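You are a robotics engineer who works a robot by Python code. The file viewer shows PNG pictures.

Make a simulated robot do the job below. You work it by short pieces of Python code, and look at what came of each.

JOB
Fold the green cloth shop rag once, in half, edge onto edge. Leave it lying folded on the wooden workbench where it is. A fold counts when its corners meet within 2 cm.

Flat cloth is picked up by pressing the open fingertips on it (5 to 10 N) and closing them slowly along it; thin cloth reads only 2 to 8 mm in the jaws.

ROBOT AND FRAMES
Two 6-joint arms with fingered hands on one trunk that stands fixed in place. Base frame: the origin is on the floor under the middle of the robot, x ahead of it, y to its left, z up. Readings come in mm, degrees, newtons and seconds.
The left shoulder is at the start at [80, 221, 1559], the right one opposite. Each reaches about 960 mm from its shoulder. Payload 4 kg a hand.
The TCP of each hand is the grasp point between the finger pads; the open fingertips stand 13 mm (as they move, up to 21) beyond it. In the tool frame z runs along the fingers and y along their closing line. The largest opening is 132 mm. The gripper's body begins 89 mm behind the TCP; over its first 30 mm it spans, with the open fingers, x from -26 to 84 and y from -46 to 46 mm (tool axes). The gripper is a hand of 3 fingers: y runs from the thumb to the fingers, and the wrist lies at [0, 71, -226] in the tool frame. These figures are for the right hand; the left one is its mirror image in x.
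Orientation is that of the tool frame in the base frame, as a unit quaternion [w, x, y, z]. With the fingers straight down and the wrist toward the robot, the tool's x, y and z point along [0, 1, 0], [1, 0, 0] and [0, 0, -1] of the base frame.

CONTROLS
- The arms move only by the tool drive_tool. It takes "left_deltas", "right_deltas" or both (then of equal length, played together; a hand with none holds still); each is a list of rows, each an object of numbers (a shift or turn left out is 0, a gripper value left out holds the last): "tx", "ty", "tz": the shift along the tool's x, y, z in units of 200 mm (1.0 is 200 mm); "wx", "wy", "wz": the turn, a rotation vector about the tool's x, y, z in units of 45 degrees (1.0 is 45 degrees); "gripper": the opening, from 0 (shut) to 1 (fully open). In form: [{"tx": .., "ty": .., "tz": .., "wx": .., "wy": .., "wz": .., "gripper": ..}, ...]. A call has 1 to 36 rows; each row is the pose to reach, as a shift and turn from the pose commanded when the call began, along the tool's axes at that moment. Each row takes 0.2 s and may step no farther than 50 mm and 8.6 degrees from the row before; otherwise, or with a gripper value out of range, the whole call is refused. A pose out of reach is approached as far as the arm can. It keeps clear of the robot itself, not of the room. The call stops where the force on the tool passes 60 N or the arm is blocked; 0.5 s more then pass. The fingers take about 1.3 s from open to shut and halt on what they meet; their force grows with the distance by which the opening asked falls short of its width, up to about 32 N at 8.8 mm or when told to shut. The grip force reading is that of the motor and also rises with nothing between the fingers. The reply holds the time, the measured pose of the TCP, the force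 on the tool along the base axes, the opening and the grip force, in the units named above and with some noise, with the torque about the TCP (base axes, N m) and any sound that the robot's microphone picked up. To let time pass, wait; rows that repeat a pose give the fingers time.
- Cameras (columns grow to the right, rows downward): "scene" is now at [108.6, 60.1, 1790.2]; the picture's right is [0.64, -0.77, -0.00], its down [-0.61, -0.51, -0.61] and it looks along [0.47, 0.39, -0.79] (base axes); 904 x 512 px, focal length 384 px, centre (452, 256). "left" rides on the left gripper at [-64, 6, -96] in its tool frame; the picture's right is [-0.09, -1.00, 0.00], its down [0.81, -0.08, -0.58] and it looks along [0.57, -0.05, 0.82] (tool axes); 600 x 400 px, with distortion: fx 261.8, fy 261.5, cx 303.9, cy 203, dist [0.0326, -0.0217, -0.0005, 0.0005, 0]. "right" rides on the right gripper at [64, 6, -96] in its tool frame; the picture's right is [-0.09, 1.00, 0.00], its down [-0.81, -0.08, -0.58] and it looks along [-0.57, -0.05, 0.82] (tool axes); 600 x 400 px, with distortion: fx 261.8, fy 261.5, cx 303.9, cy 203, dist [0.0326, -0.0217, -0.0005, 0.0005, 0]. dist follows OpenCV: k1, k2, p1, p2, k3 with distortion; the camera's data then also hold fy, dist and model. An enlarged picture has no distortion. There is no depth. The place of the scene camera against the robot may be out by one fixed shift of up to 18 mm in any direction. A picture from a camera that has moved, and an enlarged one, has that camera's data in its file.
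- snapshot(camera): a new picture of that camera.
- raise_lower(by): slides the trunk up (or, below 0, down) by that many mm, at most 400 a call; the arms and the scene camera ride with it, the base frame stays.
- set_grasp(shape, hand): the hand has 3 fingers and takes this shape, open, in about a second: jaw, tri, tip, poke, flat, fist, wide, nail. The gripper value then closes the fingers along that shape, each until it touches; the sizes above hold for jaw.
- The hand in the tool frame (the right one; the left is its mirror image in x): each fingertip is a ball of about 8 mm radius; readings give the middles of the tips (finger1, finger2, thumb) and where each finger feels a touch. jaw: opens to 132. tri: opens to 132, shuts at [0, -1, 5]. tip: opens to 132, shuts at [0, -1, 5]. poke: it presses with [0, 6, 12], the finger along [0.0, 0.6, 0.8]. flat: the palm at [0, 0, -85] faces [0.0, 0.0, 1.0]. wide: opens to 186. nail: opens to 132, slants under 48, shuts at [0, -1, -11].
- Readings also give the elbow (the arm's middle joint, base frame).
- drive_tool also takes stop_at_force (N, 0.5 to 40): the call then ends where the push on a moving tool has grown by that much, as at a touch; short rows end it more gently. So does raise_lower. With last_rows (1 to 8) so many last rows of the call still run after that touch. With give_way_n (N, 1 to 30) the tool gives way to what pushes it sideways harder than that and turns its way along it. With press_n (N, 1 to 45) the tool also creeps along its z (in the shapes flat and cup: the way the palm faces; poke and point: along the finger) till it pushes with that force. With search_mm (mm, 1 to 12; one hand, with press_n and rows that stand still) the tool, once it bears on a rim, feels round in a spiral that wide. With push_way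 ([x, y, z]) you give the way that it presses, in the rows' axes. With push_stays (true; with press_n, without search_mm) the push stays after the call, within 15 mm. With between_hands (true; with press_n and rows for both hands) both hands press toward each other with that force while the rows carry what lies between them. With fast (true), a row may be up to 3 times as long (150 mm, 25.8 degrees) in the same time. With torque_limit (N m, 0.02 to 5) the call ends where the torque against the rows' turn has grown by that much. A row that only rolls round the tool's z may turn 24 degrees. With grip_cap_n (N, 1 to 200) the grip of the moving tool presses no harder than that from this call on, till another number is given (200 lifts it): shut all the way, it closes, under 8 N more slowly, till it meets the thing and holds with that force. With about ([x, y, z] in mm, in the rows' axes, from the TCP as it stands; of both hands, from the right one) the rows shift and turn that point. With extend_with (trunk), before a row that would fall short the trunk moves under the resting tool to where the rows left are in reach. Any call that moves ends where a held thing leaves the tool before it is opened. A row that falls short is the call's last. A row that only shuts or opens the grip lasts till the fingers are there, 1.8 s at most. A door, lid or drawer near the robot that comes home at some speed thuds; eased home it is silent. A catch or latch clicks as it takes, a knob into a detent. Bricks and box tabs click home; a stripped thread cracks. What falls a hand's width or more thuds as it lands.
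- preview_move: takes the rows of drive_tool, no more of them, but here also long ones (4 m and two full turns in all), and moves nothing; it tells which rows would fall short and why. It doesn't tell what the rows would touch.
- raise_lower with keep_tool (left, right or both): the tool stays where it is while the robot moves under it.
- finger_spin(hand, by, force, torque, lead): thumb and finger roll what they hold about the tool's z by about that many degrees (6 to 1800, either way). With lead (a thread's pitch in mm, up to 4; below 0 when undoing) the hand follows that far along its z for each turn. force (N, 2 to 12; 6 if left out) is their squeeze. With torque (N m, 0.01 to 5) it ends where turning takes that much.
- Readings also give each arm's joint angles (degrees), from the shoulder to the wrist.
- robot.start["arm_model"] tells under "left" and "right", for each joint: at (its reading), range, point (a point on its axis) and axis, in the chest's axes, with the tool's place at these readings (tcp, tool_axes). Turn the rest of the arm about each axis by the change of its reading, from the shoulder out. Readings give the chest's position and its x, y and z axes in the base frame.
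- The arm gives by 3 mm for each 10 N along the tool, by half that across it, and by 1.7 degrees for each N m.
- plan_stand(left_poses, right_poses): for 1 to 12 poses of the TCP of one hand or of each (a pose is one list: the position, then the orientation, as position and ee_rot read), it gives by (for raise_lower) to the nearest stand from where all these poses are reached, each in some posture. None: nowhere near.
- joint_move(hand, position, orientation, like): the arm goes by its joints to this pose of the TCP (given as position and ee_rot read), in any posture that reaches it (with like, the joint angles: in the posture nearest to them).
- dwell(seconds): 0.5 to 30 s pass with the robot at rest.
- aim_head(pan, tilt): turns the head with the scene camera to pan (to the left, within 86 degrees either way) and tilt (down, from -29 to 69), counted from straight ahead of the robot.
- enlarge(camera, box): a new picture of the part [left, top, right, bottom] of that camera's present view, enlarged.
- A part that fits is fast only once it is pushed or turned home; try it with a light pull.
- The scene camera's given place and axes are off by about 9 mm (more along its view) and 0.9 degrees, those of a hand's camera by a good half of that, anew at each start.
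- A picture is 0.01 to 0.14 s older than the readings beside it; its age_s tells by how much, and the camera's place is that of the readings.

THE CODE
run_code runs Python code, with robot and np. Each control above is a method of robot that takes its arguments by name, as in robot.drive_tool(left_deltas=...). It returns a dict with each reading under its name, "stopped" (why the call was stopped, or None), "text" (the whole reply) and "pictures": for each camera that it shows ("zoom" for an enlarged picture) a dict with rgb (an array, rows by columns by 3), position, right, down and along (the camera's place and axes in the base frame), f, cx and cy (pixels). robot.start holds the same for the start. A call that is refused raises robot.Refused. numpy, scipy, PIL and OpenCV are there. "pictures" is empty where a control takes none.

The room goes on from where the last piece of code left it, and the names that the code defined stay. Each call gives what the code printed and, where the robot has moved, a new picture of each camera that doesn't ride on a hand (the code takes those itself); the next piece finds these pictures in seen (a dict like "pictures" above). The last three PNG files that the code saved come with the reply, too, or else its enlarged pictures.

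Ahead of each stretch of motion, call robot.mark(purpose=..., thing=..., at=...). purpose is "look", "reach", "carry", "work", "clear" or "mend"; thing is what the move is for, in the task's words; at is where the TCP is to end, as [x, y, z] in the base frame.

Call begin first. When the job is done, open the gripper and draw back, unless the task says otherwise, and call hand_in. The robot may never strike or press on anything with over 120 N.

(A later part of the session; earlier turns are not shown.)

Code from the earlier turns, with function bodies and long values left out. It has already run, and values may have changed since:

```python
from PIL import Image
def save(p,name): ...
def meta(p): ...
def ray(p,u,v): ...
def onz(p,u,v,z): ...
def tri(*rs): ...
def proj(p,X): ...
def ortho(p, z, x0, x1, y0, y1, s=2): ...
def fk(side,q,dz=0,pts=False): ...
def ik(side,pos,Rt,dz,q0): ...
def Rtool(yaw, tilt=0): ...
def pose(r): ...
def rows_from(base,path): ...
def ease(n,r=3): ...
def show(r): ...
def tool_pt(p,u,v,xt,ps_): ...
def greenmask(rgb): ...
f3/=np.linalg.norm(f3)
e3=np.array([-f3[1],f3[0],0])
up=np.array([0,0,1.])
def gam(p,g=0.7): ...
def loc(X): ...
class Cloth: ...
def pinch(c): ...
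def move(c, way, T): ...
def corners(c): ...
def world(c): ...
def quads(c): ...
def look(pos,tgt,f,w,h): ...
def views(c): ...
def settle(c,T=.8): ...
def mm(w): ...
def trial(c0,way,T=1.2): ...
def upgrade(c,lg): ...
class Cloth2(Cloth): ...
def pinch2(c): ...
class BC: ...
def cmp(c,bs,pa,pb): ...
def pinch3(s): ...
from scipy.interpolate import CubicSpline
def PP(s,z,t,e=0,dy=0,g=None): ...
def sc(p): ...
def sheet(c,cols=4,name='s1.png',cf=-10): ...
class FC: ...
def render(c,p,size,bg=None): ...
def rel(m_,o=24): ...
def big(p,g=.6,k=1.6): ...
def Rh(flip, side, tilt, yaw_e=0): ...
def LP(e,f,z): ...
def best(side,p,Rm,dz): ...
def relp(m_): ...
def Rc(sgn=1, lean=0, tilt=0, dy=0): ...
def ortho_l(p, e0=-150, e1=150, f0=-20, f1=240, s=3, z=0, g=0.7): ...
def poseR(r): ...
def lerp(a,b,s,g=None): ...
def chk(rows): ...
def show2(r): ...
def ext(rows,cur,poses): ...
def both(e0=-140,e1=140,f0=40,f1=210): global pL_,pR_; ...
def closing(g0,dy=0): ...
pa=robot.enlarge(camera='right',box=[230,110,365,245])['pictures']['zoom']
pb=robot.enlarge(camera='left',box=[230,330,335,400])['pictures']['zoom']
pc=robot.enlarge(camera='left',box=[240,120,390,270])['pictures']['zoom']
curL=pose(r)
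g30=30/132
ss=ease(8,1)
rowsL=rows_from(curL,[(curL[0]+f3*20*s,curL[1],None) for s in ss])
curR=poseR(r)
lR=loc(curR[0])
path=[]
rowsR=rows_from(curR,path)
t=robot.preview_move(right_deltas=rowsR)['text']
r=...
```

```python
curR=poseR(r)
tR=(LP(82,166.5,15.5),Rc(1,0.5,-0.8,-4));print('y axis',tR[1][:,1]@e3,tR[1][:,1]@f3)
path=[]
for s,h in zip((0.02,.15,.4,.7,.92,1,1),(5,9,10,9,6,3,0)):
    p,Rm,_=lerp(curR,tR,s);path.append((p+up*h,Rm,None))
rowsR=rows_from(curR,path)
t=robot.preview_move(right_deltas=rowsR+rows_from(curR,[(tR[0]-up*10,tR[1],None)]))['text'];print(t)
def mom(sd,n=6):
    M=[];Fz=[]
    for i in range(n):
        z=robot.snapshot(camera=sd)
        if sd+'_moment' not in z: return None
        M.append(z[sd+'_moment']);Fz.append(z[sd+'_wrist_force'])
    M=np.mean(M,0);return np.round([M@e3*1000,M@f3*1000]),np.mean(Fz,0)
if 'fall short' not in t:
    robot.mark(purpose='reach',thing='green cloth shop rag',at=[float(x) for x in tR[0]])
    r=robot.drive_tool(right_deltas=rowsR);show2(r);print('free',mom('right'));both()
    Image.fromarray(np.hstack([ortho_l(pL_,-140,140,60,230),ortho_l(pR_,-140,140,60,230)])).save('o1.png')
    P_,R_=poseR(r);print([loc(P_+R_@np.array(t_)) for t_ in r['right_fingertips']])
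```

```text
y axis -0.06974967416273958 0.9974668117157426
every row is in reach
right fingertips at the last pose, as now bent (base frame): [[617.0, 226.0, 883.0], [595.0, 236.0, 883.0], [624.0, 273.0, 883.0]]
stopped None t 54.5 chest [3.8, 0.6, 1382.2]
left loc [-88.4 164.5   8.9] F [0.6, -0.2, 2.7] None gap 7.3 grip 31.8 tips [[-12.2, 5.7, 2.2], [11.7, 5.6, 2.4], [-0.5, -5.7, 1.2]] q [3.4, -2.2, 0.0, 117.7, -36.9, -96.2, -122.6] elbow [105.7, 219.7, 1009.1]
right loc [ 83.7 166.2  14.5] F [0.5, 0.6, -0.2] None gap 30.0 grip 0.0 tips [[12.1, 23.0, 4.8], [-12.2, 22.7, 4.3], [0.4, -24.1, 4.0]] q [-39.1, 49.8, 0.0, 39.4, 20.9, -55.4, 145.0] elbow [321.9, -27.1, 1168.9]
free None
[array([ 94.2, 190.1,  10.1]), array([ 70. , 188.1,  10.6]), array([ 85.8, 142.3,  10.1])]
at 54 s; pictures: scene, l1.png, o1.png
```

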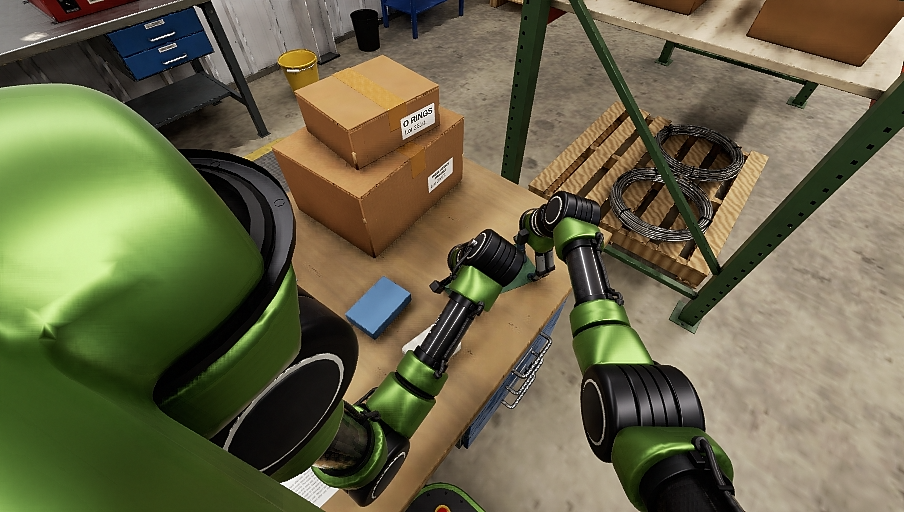

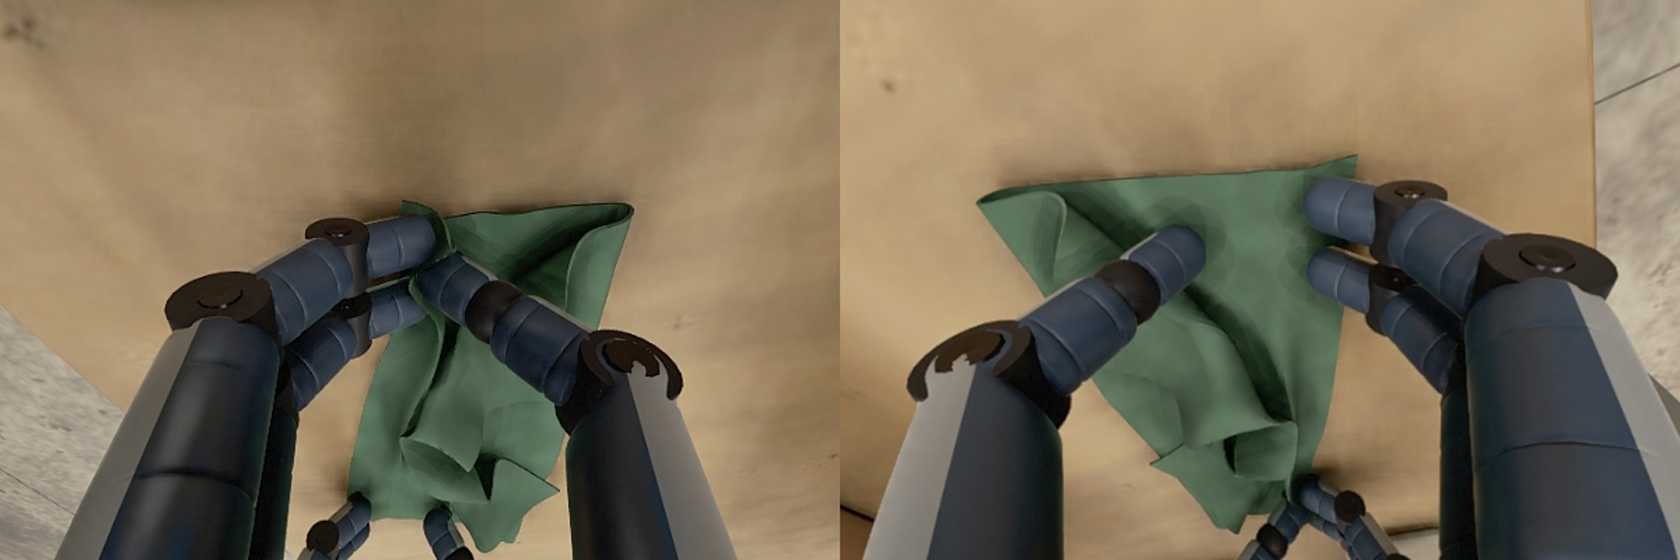

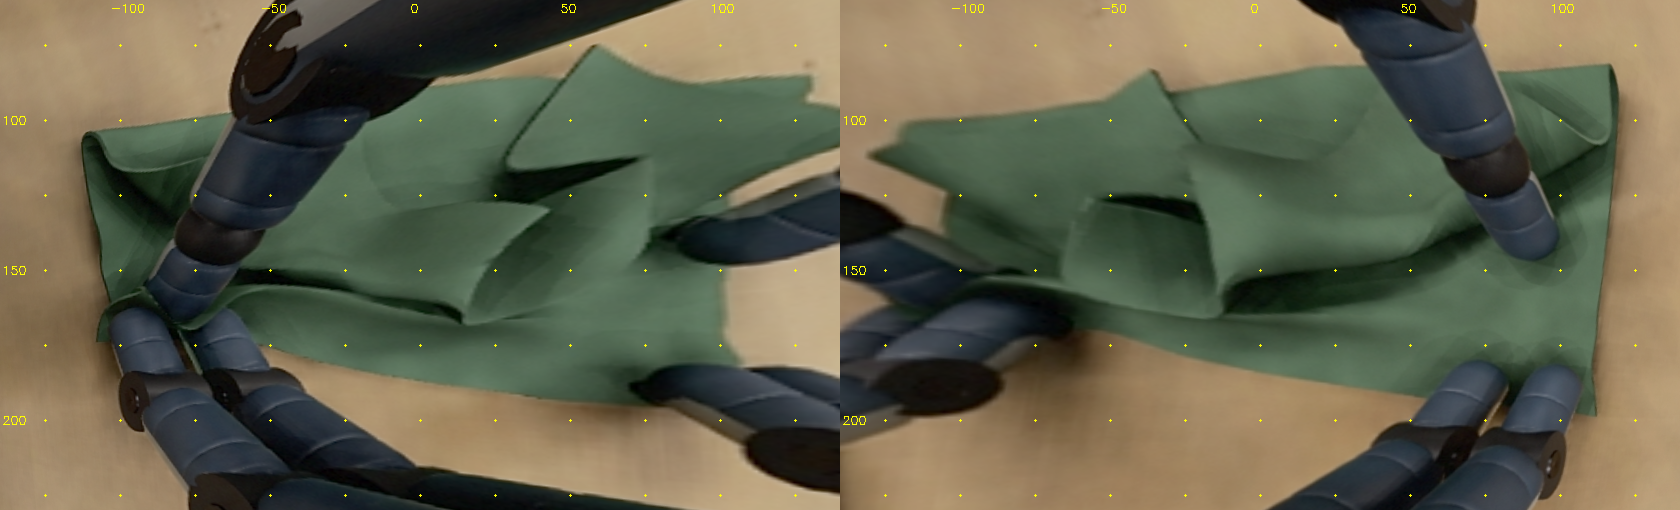

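```python
print('free',r['right_moment'])
robot.mark(purpose='work',thing='green cloth shop rag',at=[float(x) for x in LP(83.7,166,10)])
r=robot.drive_tool(right_deltas=[dict(tx=0.)]*5,press_n=8);show2(r)
M=np.array(r['right_moment']);Fz=r['right_wrist_force'][2];arm=(M@e3)*1000/Fz;print('moment',M*1000,'lever along f',arm)
P_,R_=poseR(r);print([loc(P_+R_@np.array(t_)) for t_ in r['right_fingertips']])
if abs(arm)<13:
    rows=[dict(gripper=float(g30*(1-i/9))) for i in range(1,10)]+[dict(gripper=0.)]*2
    r=robot.drive_tool(right_deltas=rows,press_n=8);show2(r);both()
    Image.fromarray(np.hstack([ortho_l(pL_,-140,140,60,230),ortho_l(pR_,-140,140,60,230)])).save('o1.png')
    pa=robot.enlarge(camera='right',box=[230,110,365,245])['pictures']['zoom'];save(big(pa,.55,1.5),'z1.png')
```

```text
free [-0.01, 0.0, -0.02]
stopped None t 55.7 chest [1.3, 1.0, 1381.5]
left loc [-88.8 164.6   9. ] F [-0.6, -0.1, 2.7] [0.4, 0.02, 2.54] gap 7.3 grip 32.2 tips [[-12.2, 5.7, 2.2], [11.7, 5.6, 2.4], [-0.5, -5.7, 1.2]] q [3.4, -2.1, 0.0, 117.5, -36.9, -96.2, -122.6] elbow [105.7, 219.7, 1009.1]
right loc [ 82.8 165.5  11.9] F [-0.8, 0.1, 8.7] [-0.55, 0.25, 5.41] gap 30.0 grip 0.1 tips [[12.1, 23.0, 4.8], [-12.2, 22.7, 4.3], [-0.2, -23.4, 4.1]] q [-39.0, 50.0, 0.0, 38.3, 21.4, -54.3, 144.4] elbow [323.5, -25.7, 1170.4]
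moment [150.   0.  20.] lever along f 16.32571495712741
[array([ 93.4, 189.3,   7.5]), array([ 69.1, 187.4,   7.8]), array([ 84.2, 142.2,   7.5])]
at 56 s; pictures: scene
```

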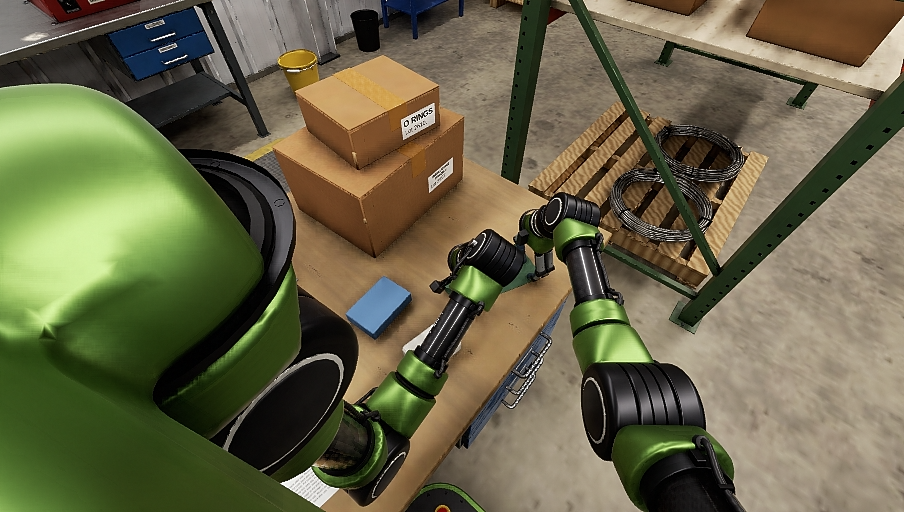

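```python
P_,R_=poseR(r);w_=R_.T@np.cross(up,f3)*0.6/45;print(w_*45)
r=robot.drive_tool(right_deltas=[dict(wx=float(w_[0]),wy=float(w_[1]),wz=float(w_[2]))]*3,press_n=9);show2(r)
M=np.array(r['right_moment']);Fz=r['right_wrist_force'][2];arm=-(M@e3)*1000/Fz;print('moment',M*1000,'load centre along f',arm)
P_,R_=poseR(r);print([loc(P_+R_@np.array(t_)) for t_ in r['right_fingertips']])
if abs(arm)<11:
    rows=[dict(gripper=float(g30*(1-i/9))) for i in range(1,10)]+[dict(gripper=0.)]*2
    r=robot.drive_tool(right_deltas=rows,press_n=9);show2(r);both()
    Image.fromarray(np.hstack([ortho_l(pL_,-140,140,60,230),ortho_l(pR_,-140,140,60,230)])).save('o1.png')
    pa=robot.enlarge(camera='right',box=[230,110,365,245])['pictures']['zoom'];save(big(pa,.55,1.5),'z1.png')
```

```text
[ 0.6 -0.   0. ]
stopped None t 56.9 chest [1.3, 0.9, 1381.5]
left loc [-88.7 164.6   9. ] F [-0.1, 0.5, 2.9] [-0.42, 0.16, 2.34] gap 7.3 grip 31.7 tips [[-12.2, 5.7, 2.2], [11.7, 5.6, 2.4], [-0.5, -5.7, 1.2]] q [3.4, -2.1, 0.0, 117.5, -36.9, -96.2, -122.6] elbow [105.7, 219.7, 1009.1]
right loc [ 82.7 165.6  12.9] F [-0.1, -0.5, 9.6] [-1.22, 0.51, 8.98] gap 30.9 grip 0.0 tips [[12.1, 23.0, 4.8], [-12.4, 22.3, 4.9], [-0.3, -23.9, 4.0]] q [-39.0, 49.4, 0.0, 39.4, 21.6, -54.5, 144.3] elbow [322.8, -28.1, 1166.2]
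moment [ 0. 70. 30.] load centre along f 2.3446597513904135
[array([ 93.2, 189.4,   8.3]), array([ 68.8, 187. ,   8.1]), array([ 84.1, 141.7,   8.8])]
stopped None t 60.8 chest [1.2, 0.6, 1381.5]
left loc [-88.8 164.7   9. ] F [-0.3, 0.3, 2.0] [0.01, -0.08, 1.98] gap 7.3 grip 31.7 tips [[-12.2, 5.7, 2.2], [11.7, 5.6, 2.4], [-0.5, -5.7, 1.2]] q [3.4, -2.1, 0.0, 117.5, -36.9, -96.1, -122.6] elbow [105.7, 219.7, 1009.1]
right loc [ 83.2 165.6   9.2] F [-0.8, -0.9, 10.0] [-0.44, -0.58, 8.15] gap 7.8 grip 32.1 tips [[11.8, 6.7, 2.0], [-12.3, 4.9, 1.9], [0.0, -3.2, -1.2]] q [-39.0, 49.7, 0.0, 38.3, 21.6, -53.7, 144.1] elbow [317.2, -26.3, 1166.6]
at 64 s; pictures: scene, l1.png, o1.png, z1.png
```

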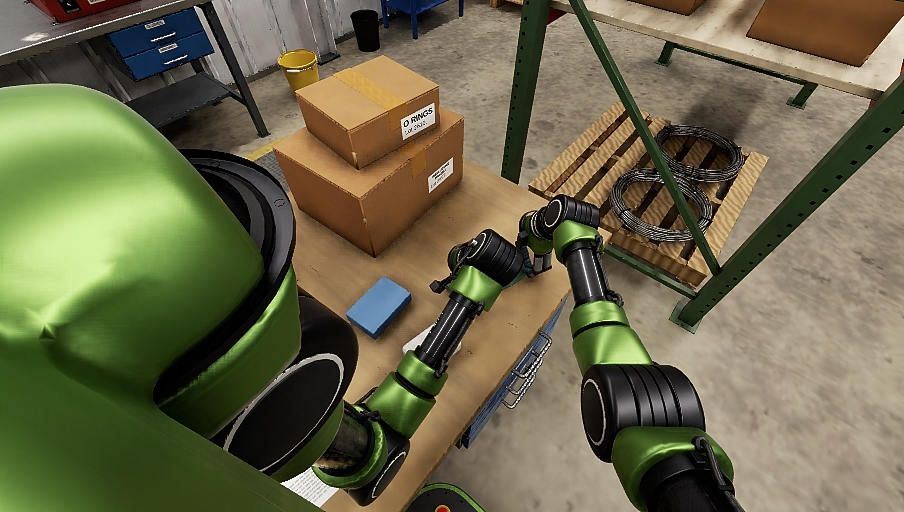

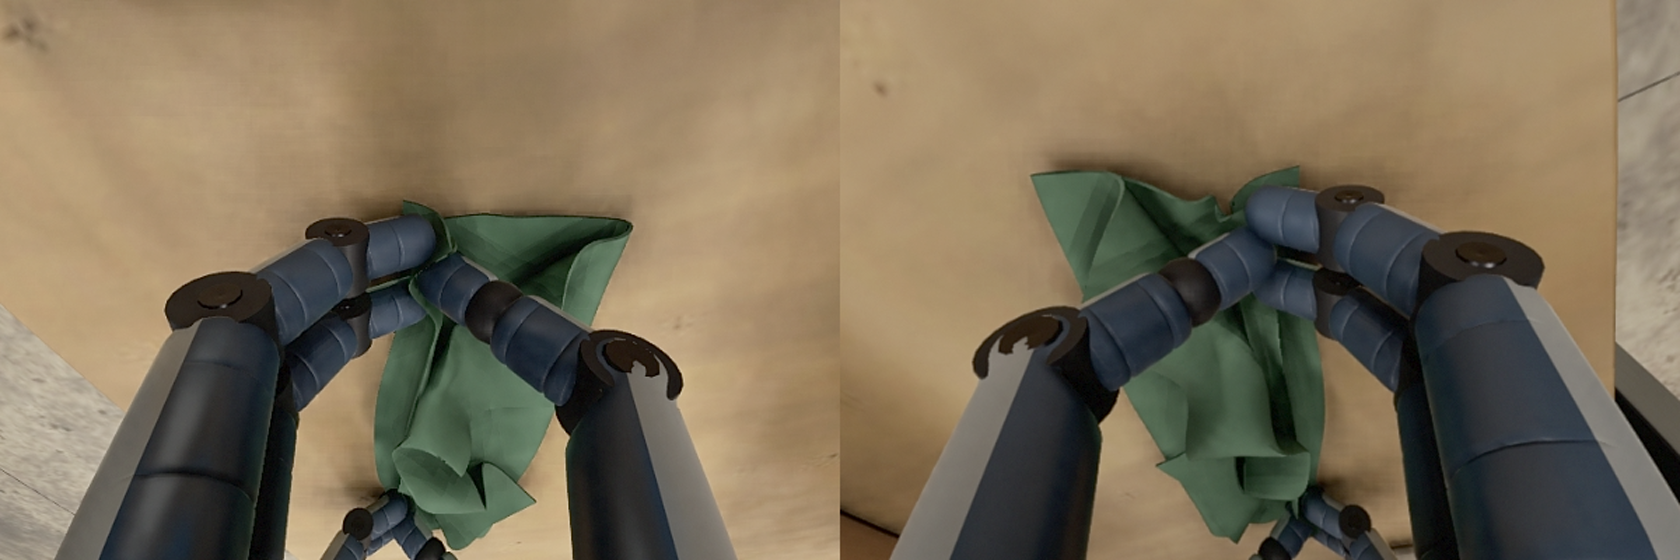

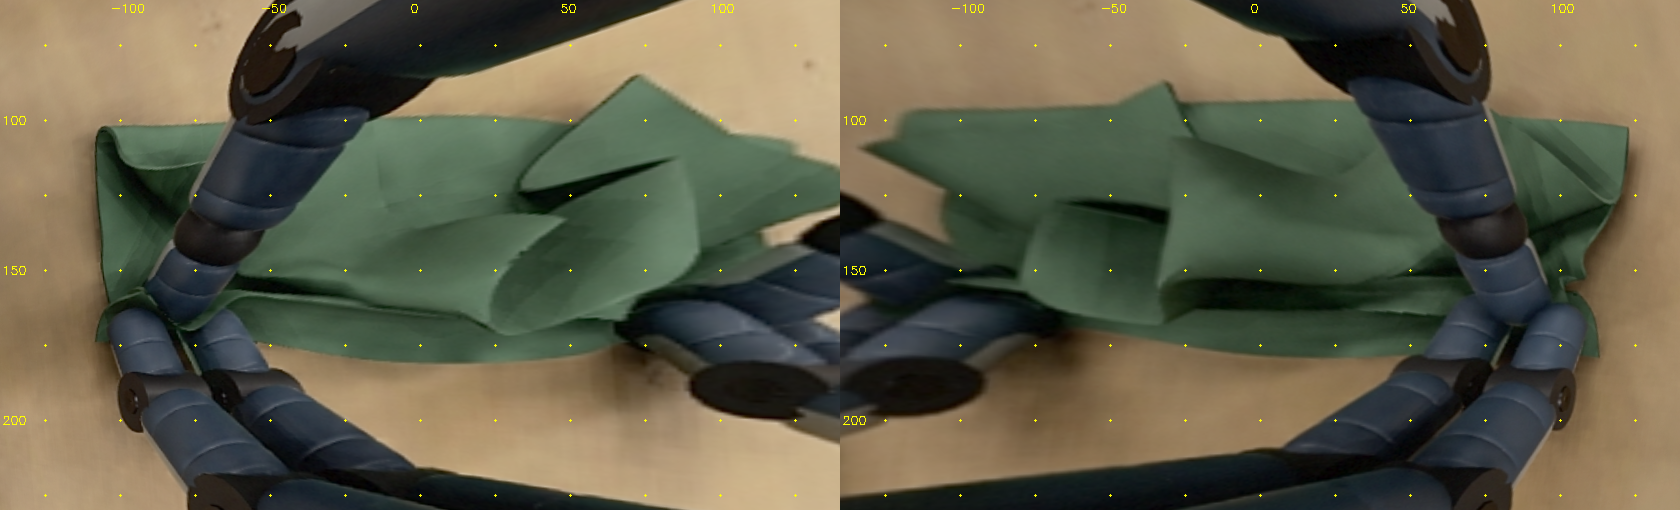

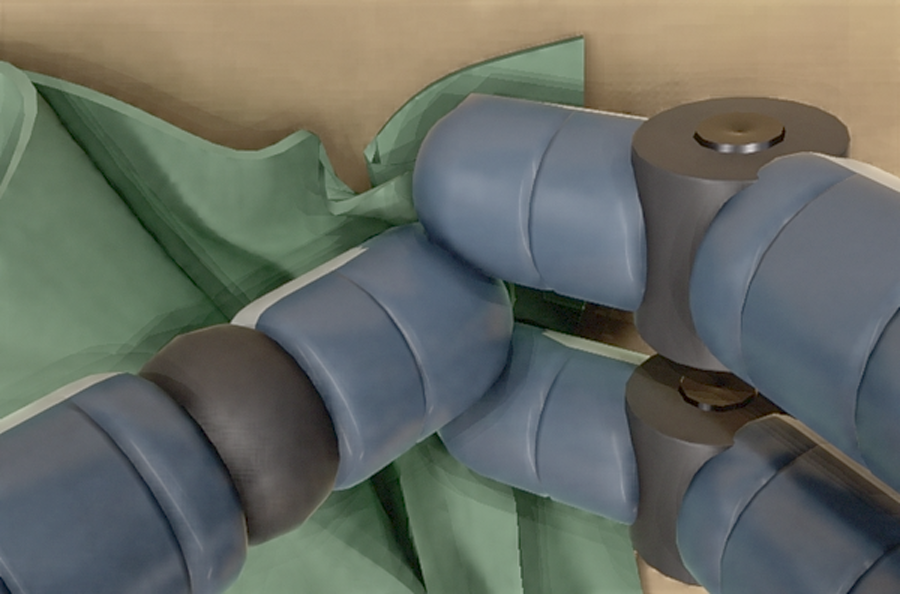

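```python
curL=pose(r);curR=poseR(r)
tL=(LP(-89,165,40),Rc(1,0,3));tR=(LP(85,165,40),Rc(1,0.5,3,-2))
ss=ease(6,2)
rowsL=rows_from(curL,[lerp(curL,tL,s) for s in ss]);rowsR=rows_from(curR,[lerp(curR,tR,s) for s in ss])
robot.mark(purpose='work',thing='green cloth shop rag',at=[float(x) for x in tL[0]])
r=robot.drive_tool(left_deltas=rowsL,right_deltas=rowsR);show2(r);both()
pa=robot.enlarge(camera='right',box=[230,110,365,245])['pictures']['zoom'];save(big(pa,.55,1.5),'z1.png')
pb=robot.enlarge(camera='left',box=[225,310,360,400])['pictures']['zoom'];save(big(pb,.55,1.5),'z2.png')
```

```text
stopped None t 65.1 chest [3.8, 2.0, 1382.6]
left loc [-88.1 163.2  37.7] F [0.2, 0.0, 0.2] None gap 7.2 grip 32.2 tips [[-12.2, 5.7, 2.2], [11.8, 6.1, 2.5], [-0.5, -5.7, 1.2]] q [2.1, -1.2, 0.0, 121.3, -39.8, -99.1, -124.8] elbow [110.3, 222.2, 1007.2]
right loc [ 84.6 166.1  32.6] F [-0.2, 0.2, 0.1] None gap 3.8 grip 31.9 tips [[11.6, 2.5, 1.7], [-11.0, 3.6, 3.3], [0.3, 1.2, -1.7]] q [-38.3, 46.2, 0.0, 48.4, 23.6, -58.3, 143.1] elbow [314.1, -35.9, 1147.8]
at 69 s; pictures: scene, l1.png, z1.png, z2.png
```

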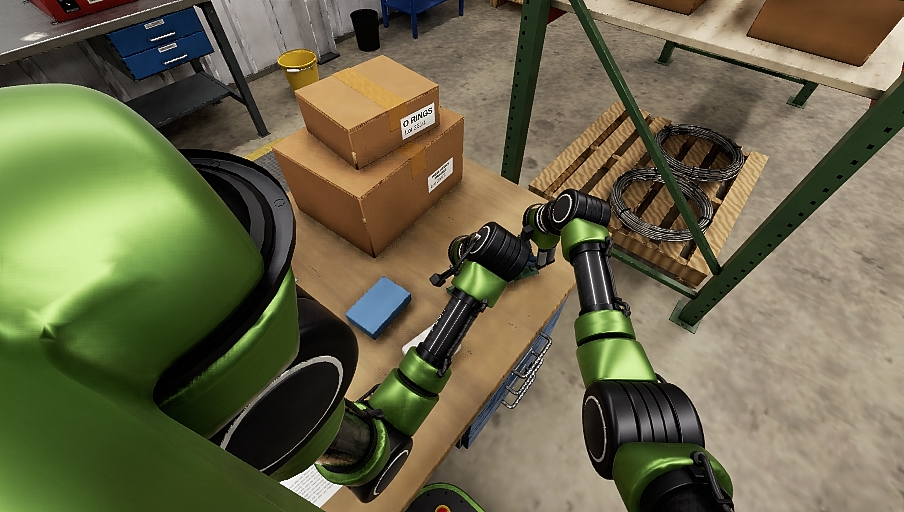

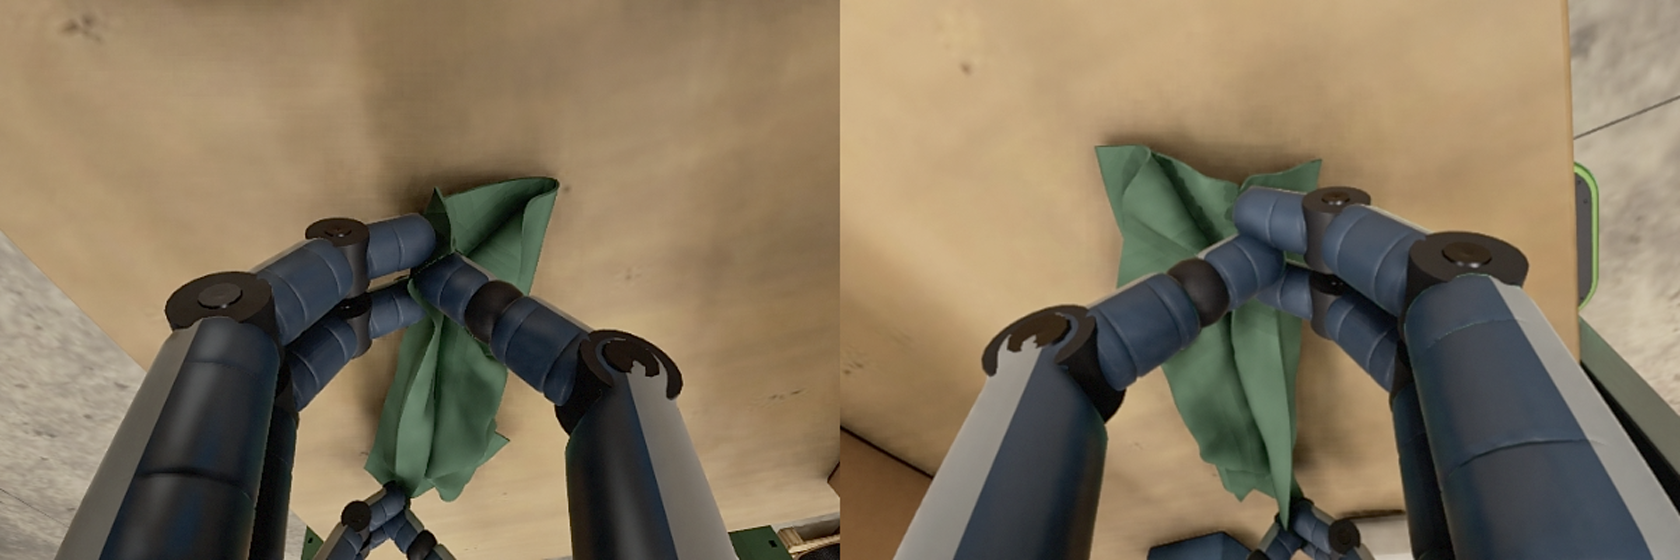

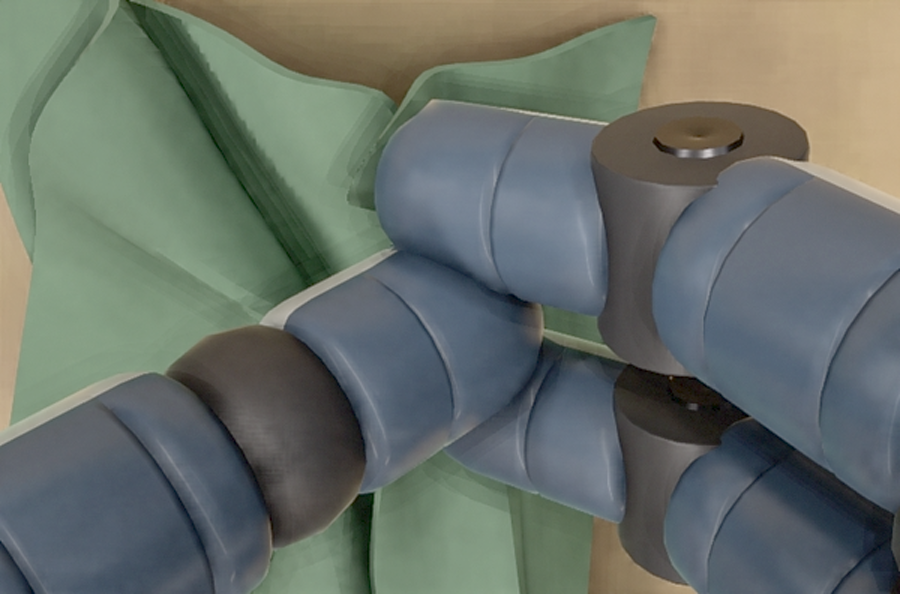

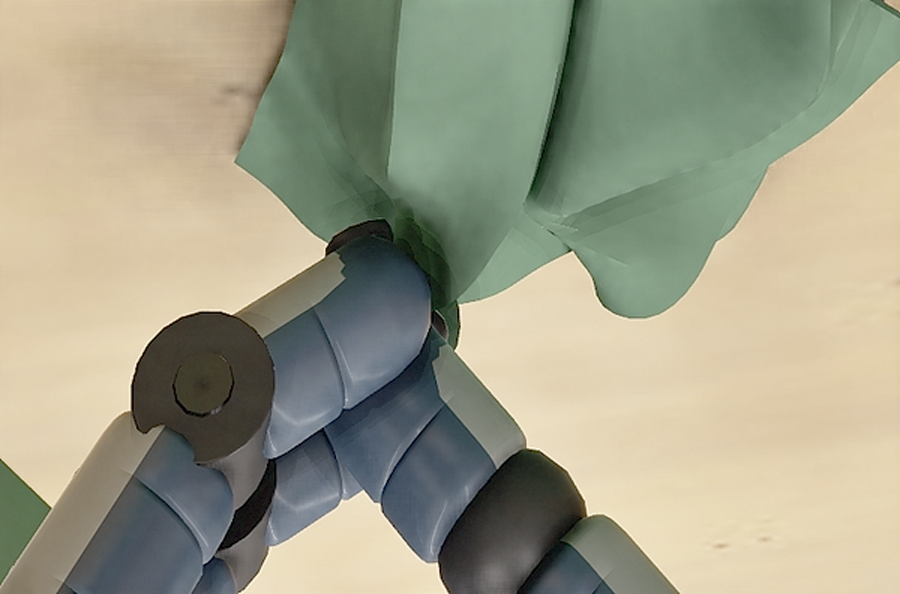

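```python
curL=pose(r);curR=poseR(r)
tL=(LP(-88,172,100),Rc(1,0,11));tR=(LP(85,172,100),Rc(1,0.5,11,-1))
ss=ease(9,2)
rowsL=rows_from(curL,[lerp(curL,tL,s) for s in ss]);rowsR=rows_from(curR,[lerp(curR,tR,s) for s in ss])
t=robot.preview_move(left_deltas=rowsL,right_deltas=rowsR)['text'];print(t)
if 'fall short' not in t:
    robot.mark(purpose='work',thing='green cloth shop rag',at=[float(x) for x in tL[0]])
    r=robot.drive_tool(left_deltas=rowsL,right_deltas=rowsR);show2(r);both()
    pb=robot.enlarge(camera='left',box=[200,250,425,400])['pictures']['zoom'];save(big(pb,.55,1.5),'z2.png')
```

```text
every row is in reach
left fingertips at the last pose, as now bent (base frame): [[437.0, 300.0, 981.0], [460.0, 292.0, 980.0], [453.0, 307.0, 984.0]]
right fingertips at the last pose, as now bent (base frame): [[626.0, 240.0, 982.0], [603.0, 247.0, 981.0], [615.0, 246.0, 987.0]]
stopped None t 75.1 chest [3.9, 1.9, 1382.6]
left loc [-88.9 171.7 100.7] F [-0.6, -0.1, -0.3] None gap 6.9 grip 31.9 tips [[-12.2, 5.7, 2.2], [11.8, 6.1, 2.5], [-0.5, -5.7, 1.2]] q [-4.8, 0.4, 0.0, 128.5, -51.3, -103.9, -128.9] elbow [120.5, 218.1, 1007.0]
right loc [ 84.6 174.5 101. ] F [-1.1, 0.5, -0.4] None gap 3.8 grip 31.8 tips [[11.6, 2.5, 1.7], [-11.0, 3.6, 3.3], [0.3, 1.2, -1.7]] q [-36.1, 40.5, 0.0, 67.8, 28.4, -65.0, 144.2] elbow [301.5, -60.3, 1122.4]
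at 78 s; pictures: scene, l1.png, z2.png
```

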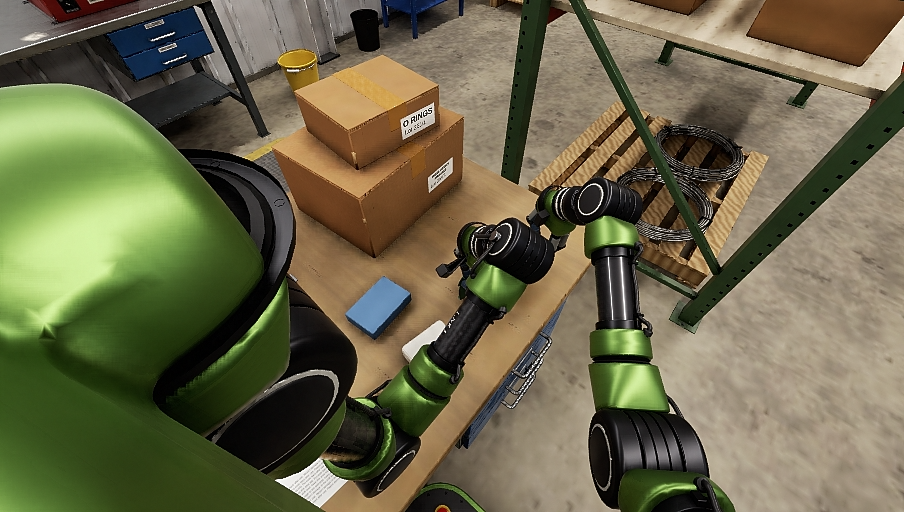

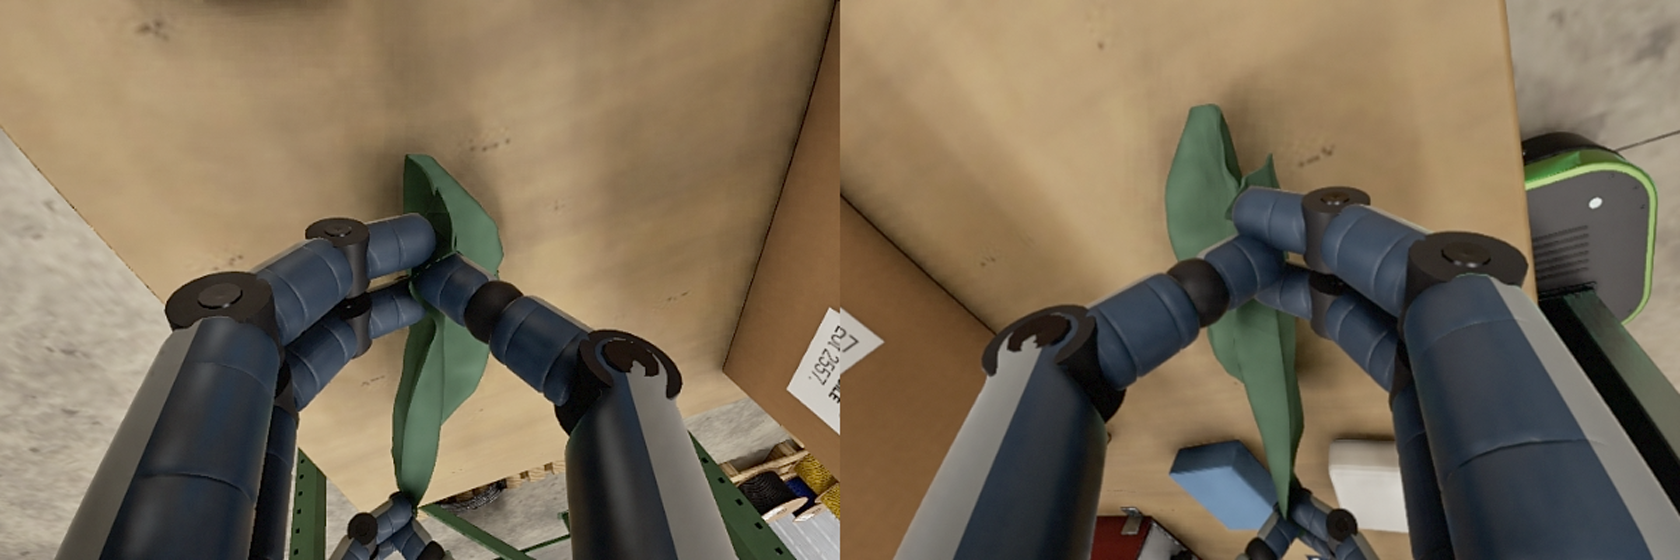

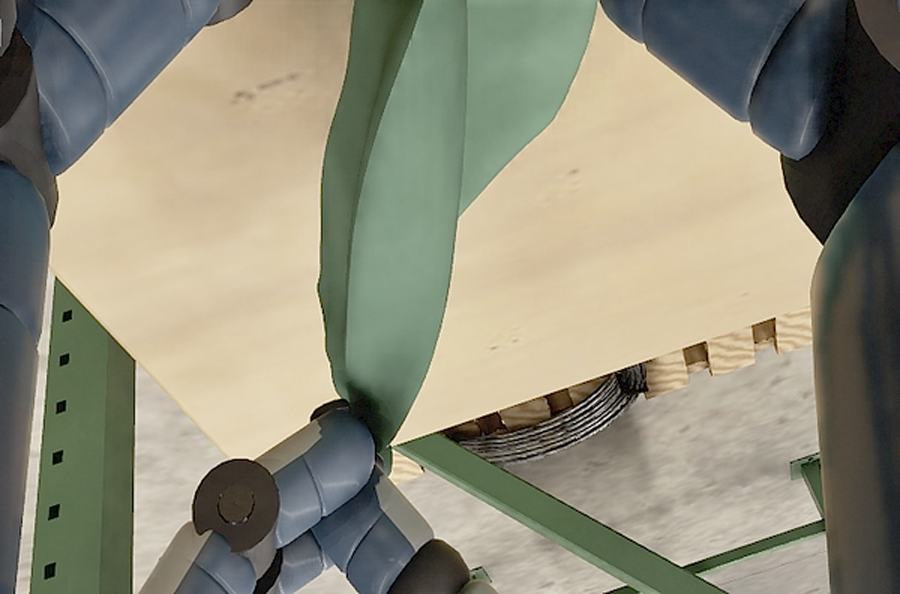

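```python
curL=pose(r);curR=poseR(r)
tL=(LP(-90,196,205),Rc(1,0,22));tR=(LP(86,196,205),Rc(1,0.5,22,0))
ss=ease(12,2)
rowsL=rows_from(curL,[lerp(curL,tL,s) for s in ss]);rowsR=rows_from(curR,[lerp(curR,tR,s) for s in ss])
t=robot.preview_move(left_deltas=rowsL,right_deltas=rowsR)['text'];print(t)
if 'fall short' not in t:
    robot.mark(purpose='work',thing='green cloth shop rag',at=[float(x) for x in tL[0]])
    r=robot.drive_tool(left_deltas=rowsL,right_deltas=rowsR);show2(r);both()
    Zs=robot.enlarge(camera='scene',box=[430,190,620,330]); ps9=Zs['pictures']['zoom'];save(gam(ps9),'z2.png')
```

```text
every row is in reach
left fingertips at the last pose, as now bent (base frame): [[429.0, 278.0, 1084.0], [452.0, 270.0, 1083.0], [444.0, 284.0, 1089.0]]
right fingertips at the last pose, as now bent (base frame): [[621.0, 221.0, 1086.0], [597.0, 227.0, 1084.0], [609.0, 225.0, 1091.0]]
stopped None t 85.1 chest [3.9, 1.6, 1382.6]
left loc [-89.5 196.2 205.2] F [0.1, -0.3, -0.3] None gap 6.8 grip 31.9 tips [[-12.2, 5.7, 2.2], [11.8, 6.1, 2.5], [-0.5, -5.7, 1.2]] q [-15.2, 8.3, 0.0, 136.1, -70.0, -110.5, -141.6] elbow [167.6, 196.8, 1015.6]
right loc [ 87.2 193.6 205.9] F [-1.0, 0.0, 0.5] None gap 3.6 grip 32.2 tips [[11.5, 2.4, 2.2], [-11.0, 3.6, 3.3], [0.3, 1.2, -1.7]] q [-32.5, 38.3, 0.0, 86.2, 35.1, -72.3, 146.6] elbow [300.9, -81.7, 1110.6]
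at 88 s; pictures: scene, l1.png, z2.png
```

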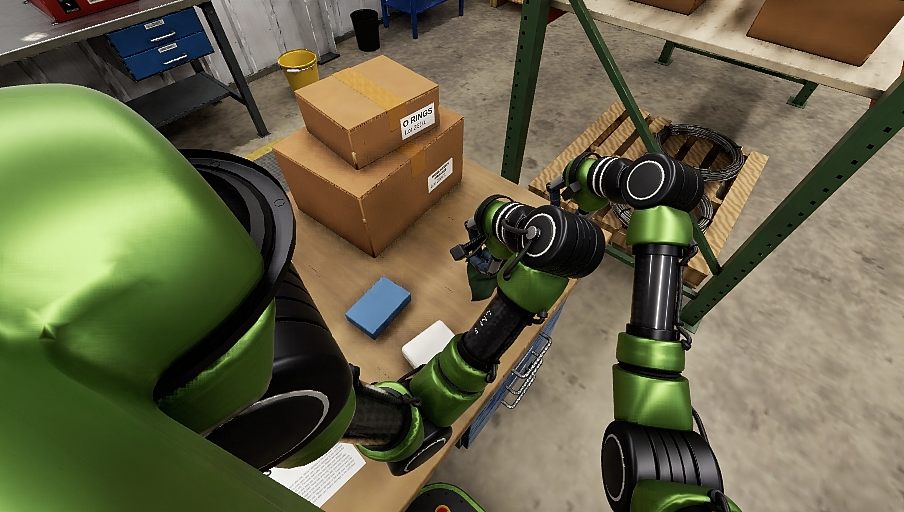

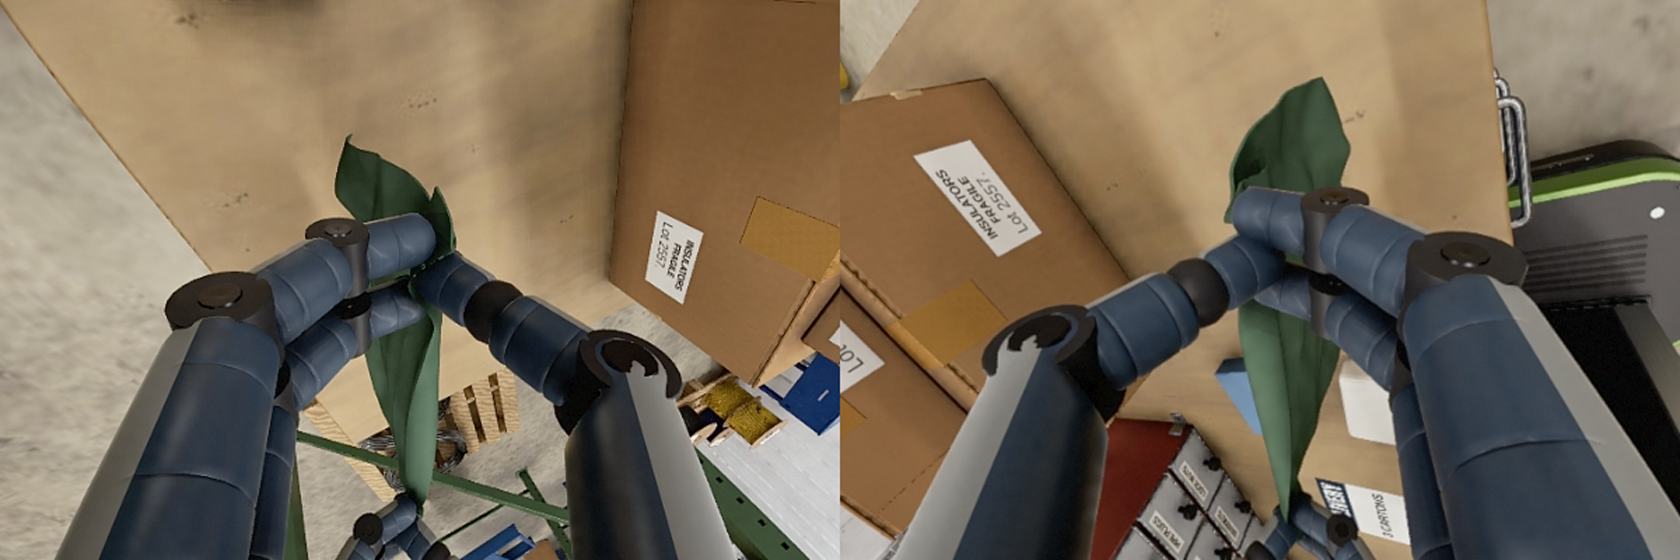

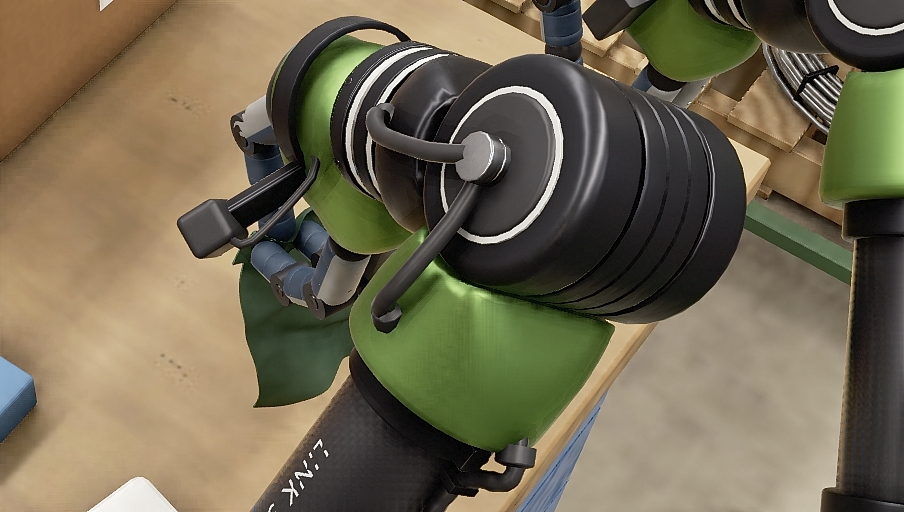

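```python
pa=robot.enlarge(camera='left',box=[200,80,380,200])['pictures']['zoom'];save(big(pa,.45,1.4),'z1.png')
pb=robot.enlarge(camera='right',box=[230,40,410,160])['pictures']['zoom'];save(big(pb,.45,1.4),'z2.png')
pc=robot.enlarge(camera='left',box=[220,220,400,400])['pictures']['zoom'];save(big(pc,.45,1.6),'z3.png')
X,err=tri(ray(pL_,248.5,96.5),ray(sc(ps9),254,407));print('C',loc(X),err)
for z in (10,20,30,40,50): print(z,'B',loc(onz(pR_,344,55,883+z))-[6,-2,0],'C',loc(onz(pL_,248.5,96.5,883+z)))
```

```text
C [-90.2 186.   37.9] [np.float64(1.5663131090480273), np.float64(1.5663131090481457)]
10 B [114.  162.2  10. ] C [-81.8 180.8  10. ]
20 B [115.  164.8  20. ] C [-84.3 182.9  20. ]
30 B [116.1 167.4  30. ] C [-86.7 184.9  30. ]
40 B [117.1 170.1  40. ] C [-89.2 187.   40. ]
50 B [118.2 172.7  50. ] C [-91.7 189.   50. ]
at 94 s; pictures: z1.png, z2.png, z3.png
```

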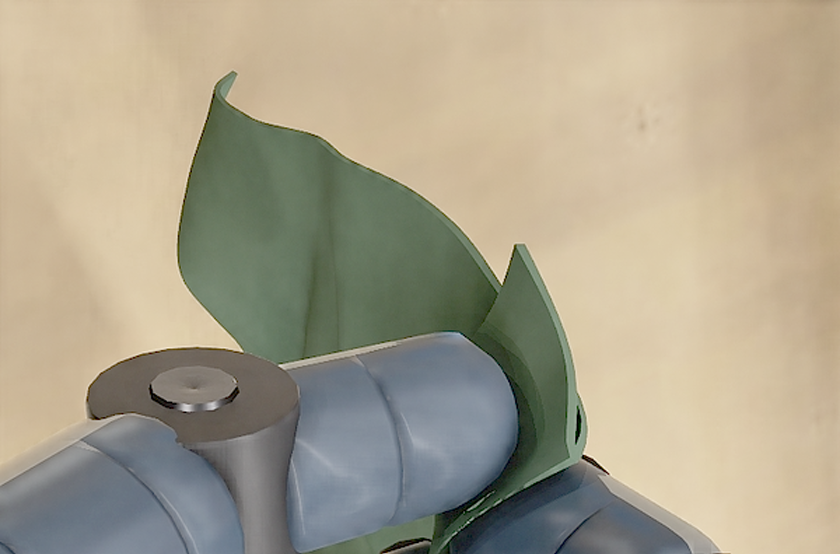

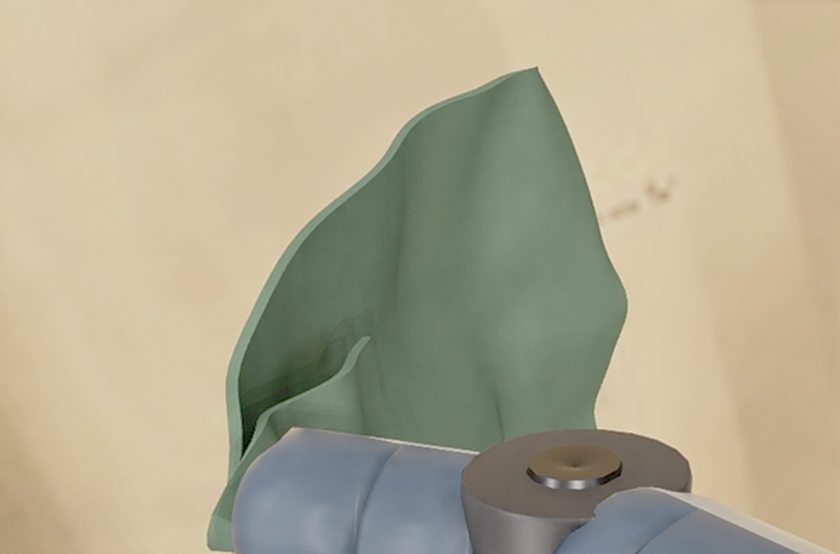

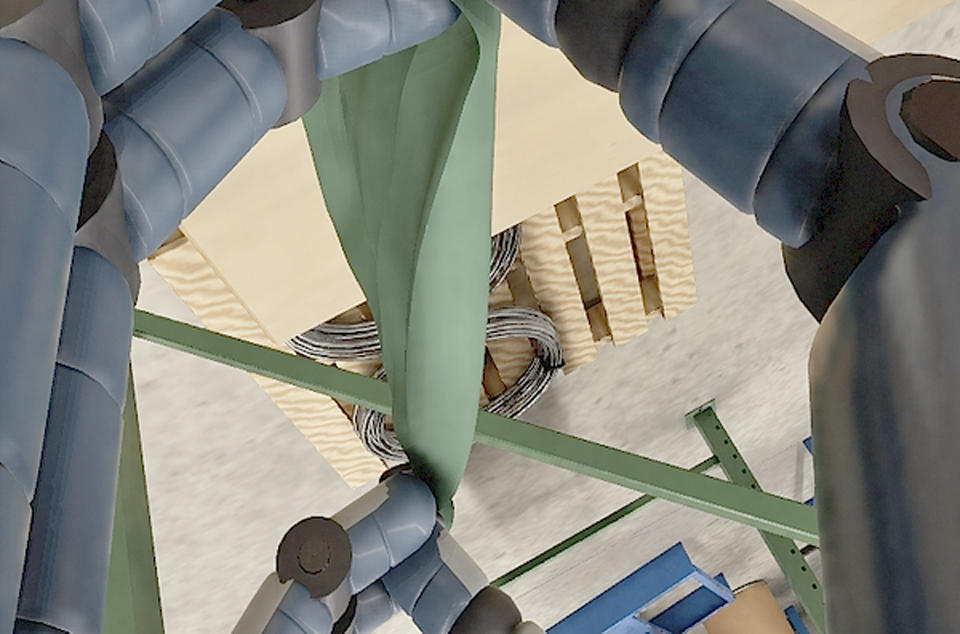

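```python
curL=pose(r);curR=poseR(r)
W=np.array([(195,205),(196,192),(190,178),(176,165),(150,145),(118,118),(86,90),(56,62)],float)
d=np.r_[0,np.cumsum(np.linalg.norm(np.diff(W,axis=0),axis=1))];csw=CubicSpline(d/d[-1],W)
lL=loc(curL[0]);lR=loc(curR[0])
PL=[];PR=[]
for u in ease(18,3):
    f_,z_=csw(u);k=max(0,1-u*5);de=-4*min(1,u*6)
    PL.append((LP(lL[0]+de,f_+(lL[1]-195)*k,z_),Rc(1,0,22+3*u),None));PR.append((LP(lR[0]+de,f_+(lR[1]-195)*k,z_+.7*k),Rc(1,.5+2*u,22+3*u),None))
rowsL=rows_from(curL,PL);rowsR=rows_from(curR,PR);print(chk(rowsL))
t=robot.preview_move(left_deltas=rowsL,right_deltas=rowsR)['text'];print(t)
print(best('right',PR[-1][0],PR[-1][1],-177))
if 'fall short' not in t:
    robot.mark(purpose='work',thing='green cloth shop rag',at=[float(x) for x in PL[-1][0]])
    r=robot.drive_tool(left_deltas=rowsL,right_deltas=rowsR);show2(r);both()
    Image.fromarray(np.hstack([ortho_l(pL_,-140,140,20,230),ortho_l(pR_,-140,140,20,230)])).save('o1.png')
    Zs=robot.enlarge(camera='scene',box=[420,200,590,330]); ps10=Zs['pictures']['zoom'];save(gam(ps10),'z2.png')
```

```text
(np.float64(14.0), np.float64(0.4))
every row is in reach
left fingertips at the last pose, as now bent (base frame): [[470.0, 413.0, 941.0], [493.0, 406.0, 940.0], [484.0, 419.0, 947.0]]
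right fingertips at the last pose, as now bent (base frame): [[661.0, 352.0, 943.0], [638.0, 359.0, 940.0], [650.0, 357.0, 947.0]]
(array([-40.2,  56.4,   0. ,  25.3,  55.3, -32.2, 113.6]), np.float64(4.4901195695573323e-13))
stopped None t 101.9 chest [3.9, 2.4, 1382.6]
left loc [-93.7  56.4  62.5] F [0.5, -0.2, 0.2] None gap 6.8 grip 31.7 tips [[-12.2, 5.7, 2.2], [11.8, 6.1, 2.5], [-0.5, -5.7, 1.2]] q [6.2, -1.6, 0.0, 117.4, -56.8, -81.1, -124.1] elbow [106.0, 223.4, 1005.1]
right loc [81.9 55.9 63.3] F [-0.7, -0.2, 0.4] None gap 3.6 grip 31.7 tips [[11.5, 2.4, 2.2], [-11.0, 3.6, 3.3], [0.3, 1.2, -1.7]] q [-40.2, 54.7, 0.0, 29.0, 53.2, -33.4, 116.3] elbow [330.0, -10.0, 1192.8]
at 105 s; pictures: scene, l1.png, o1.png, z2.png
```

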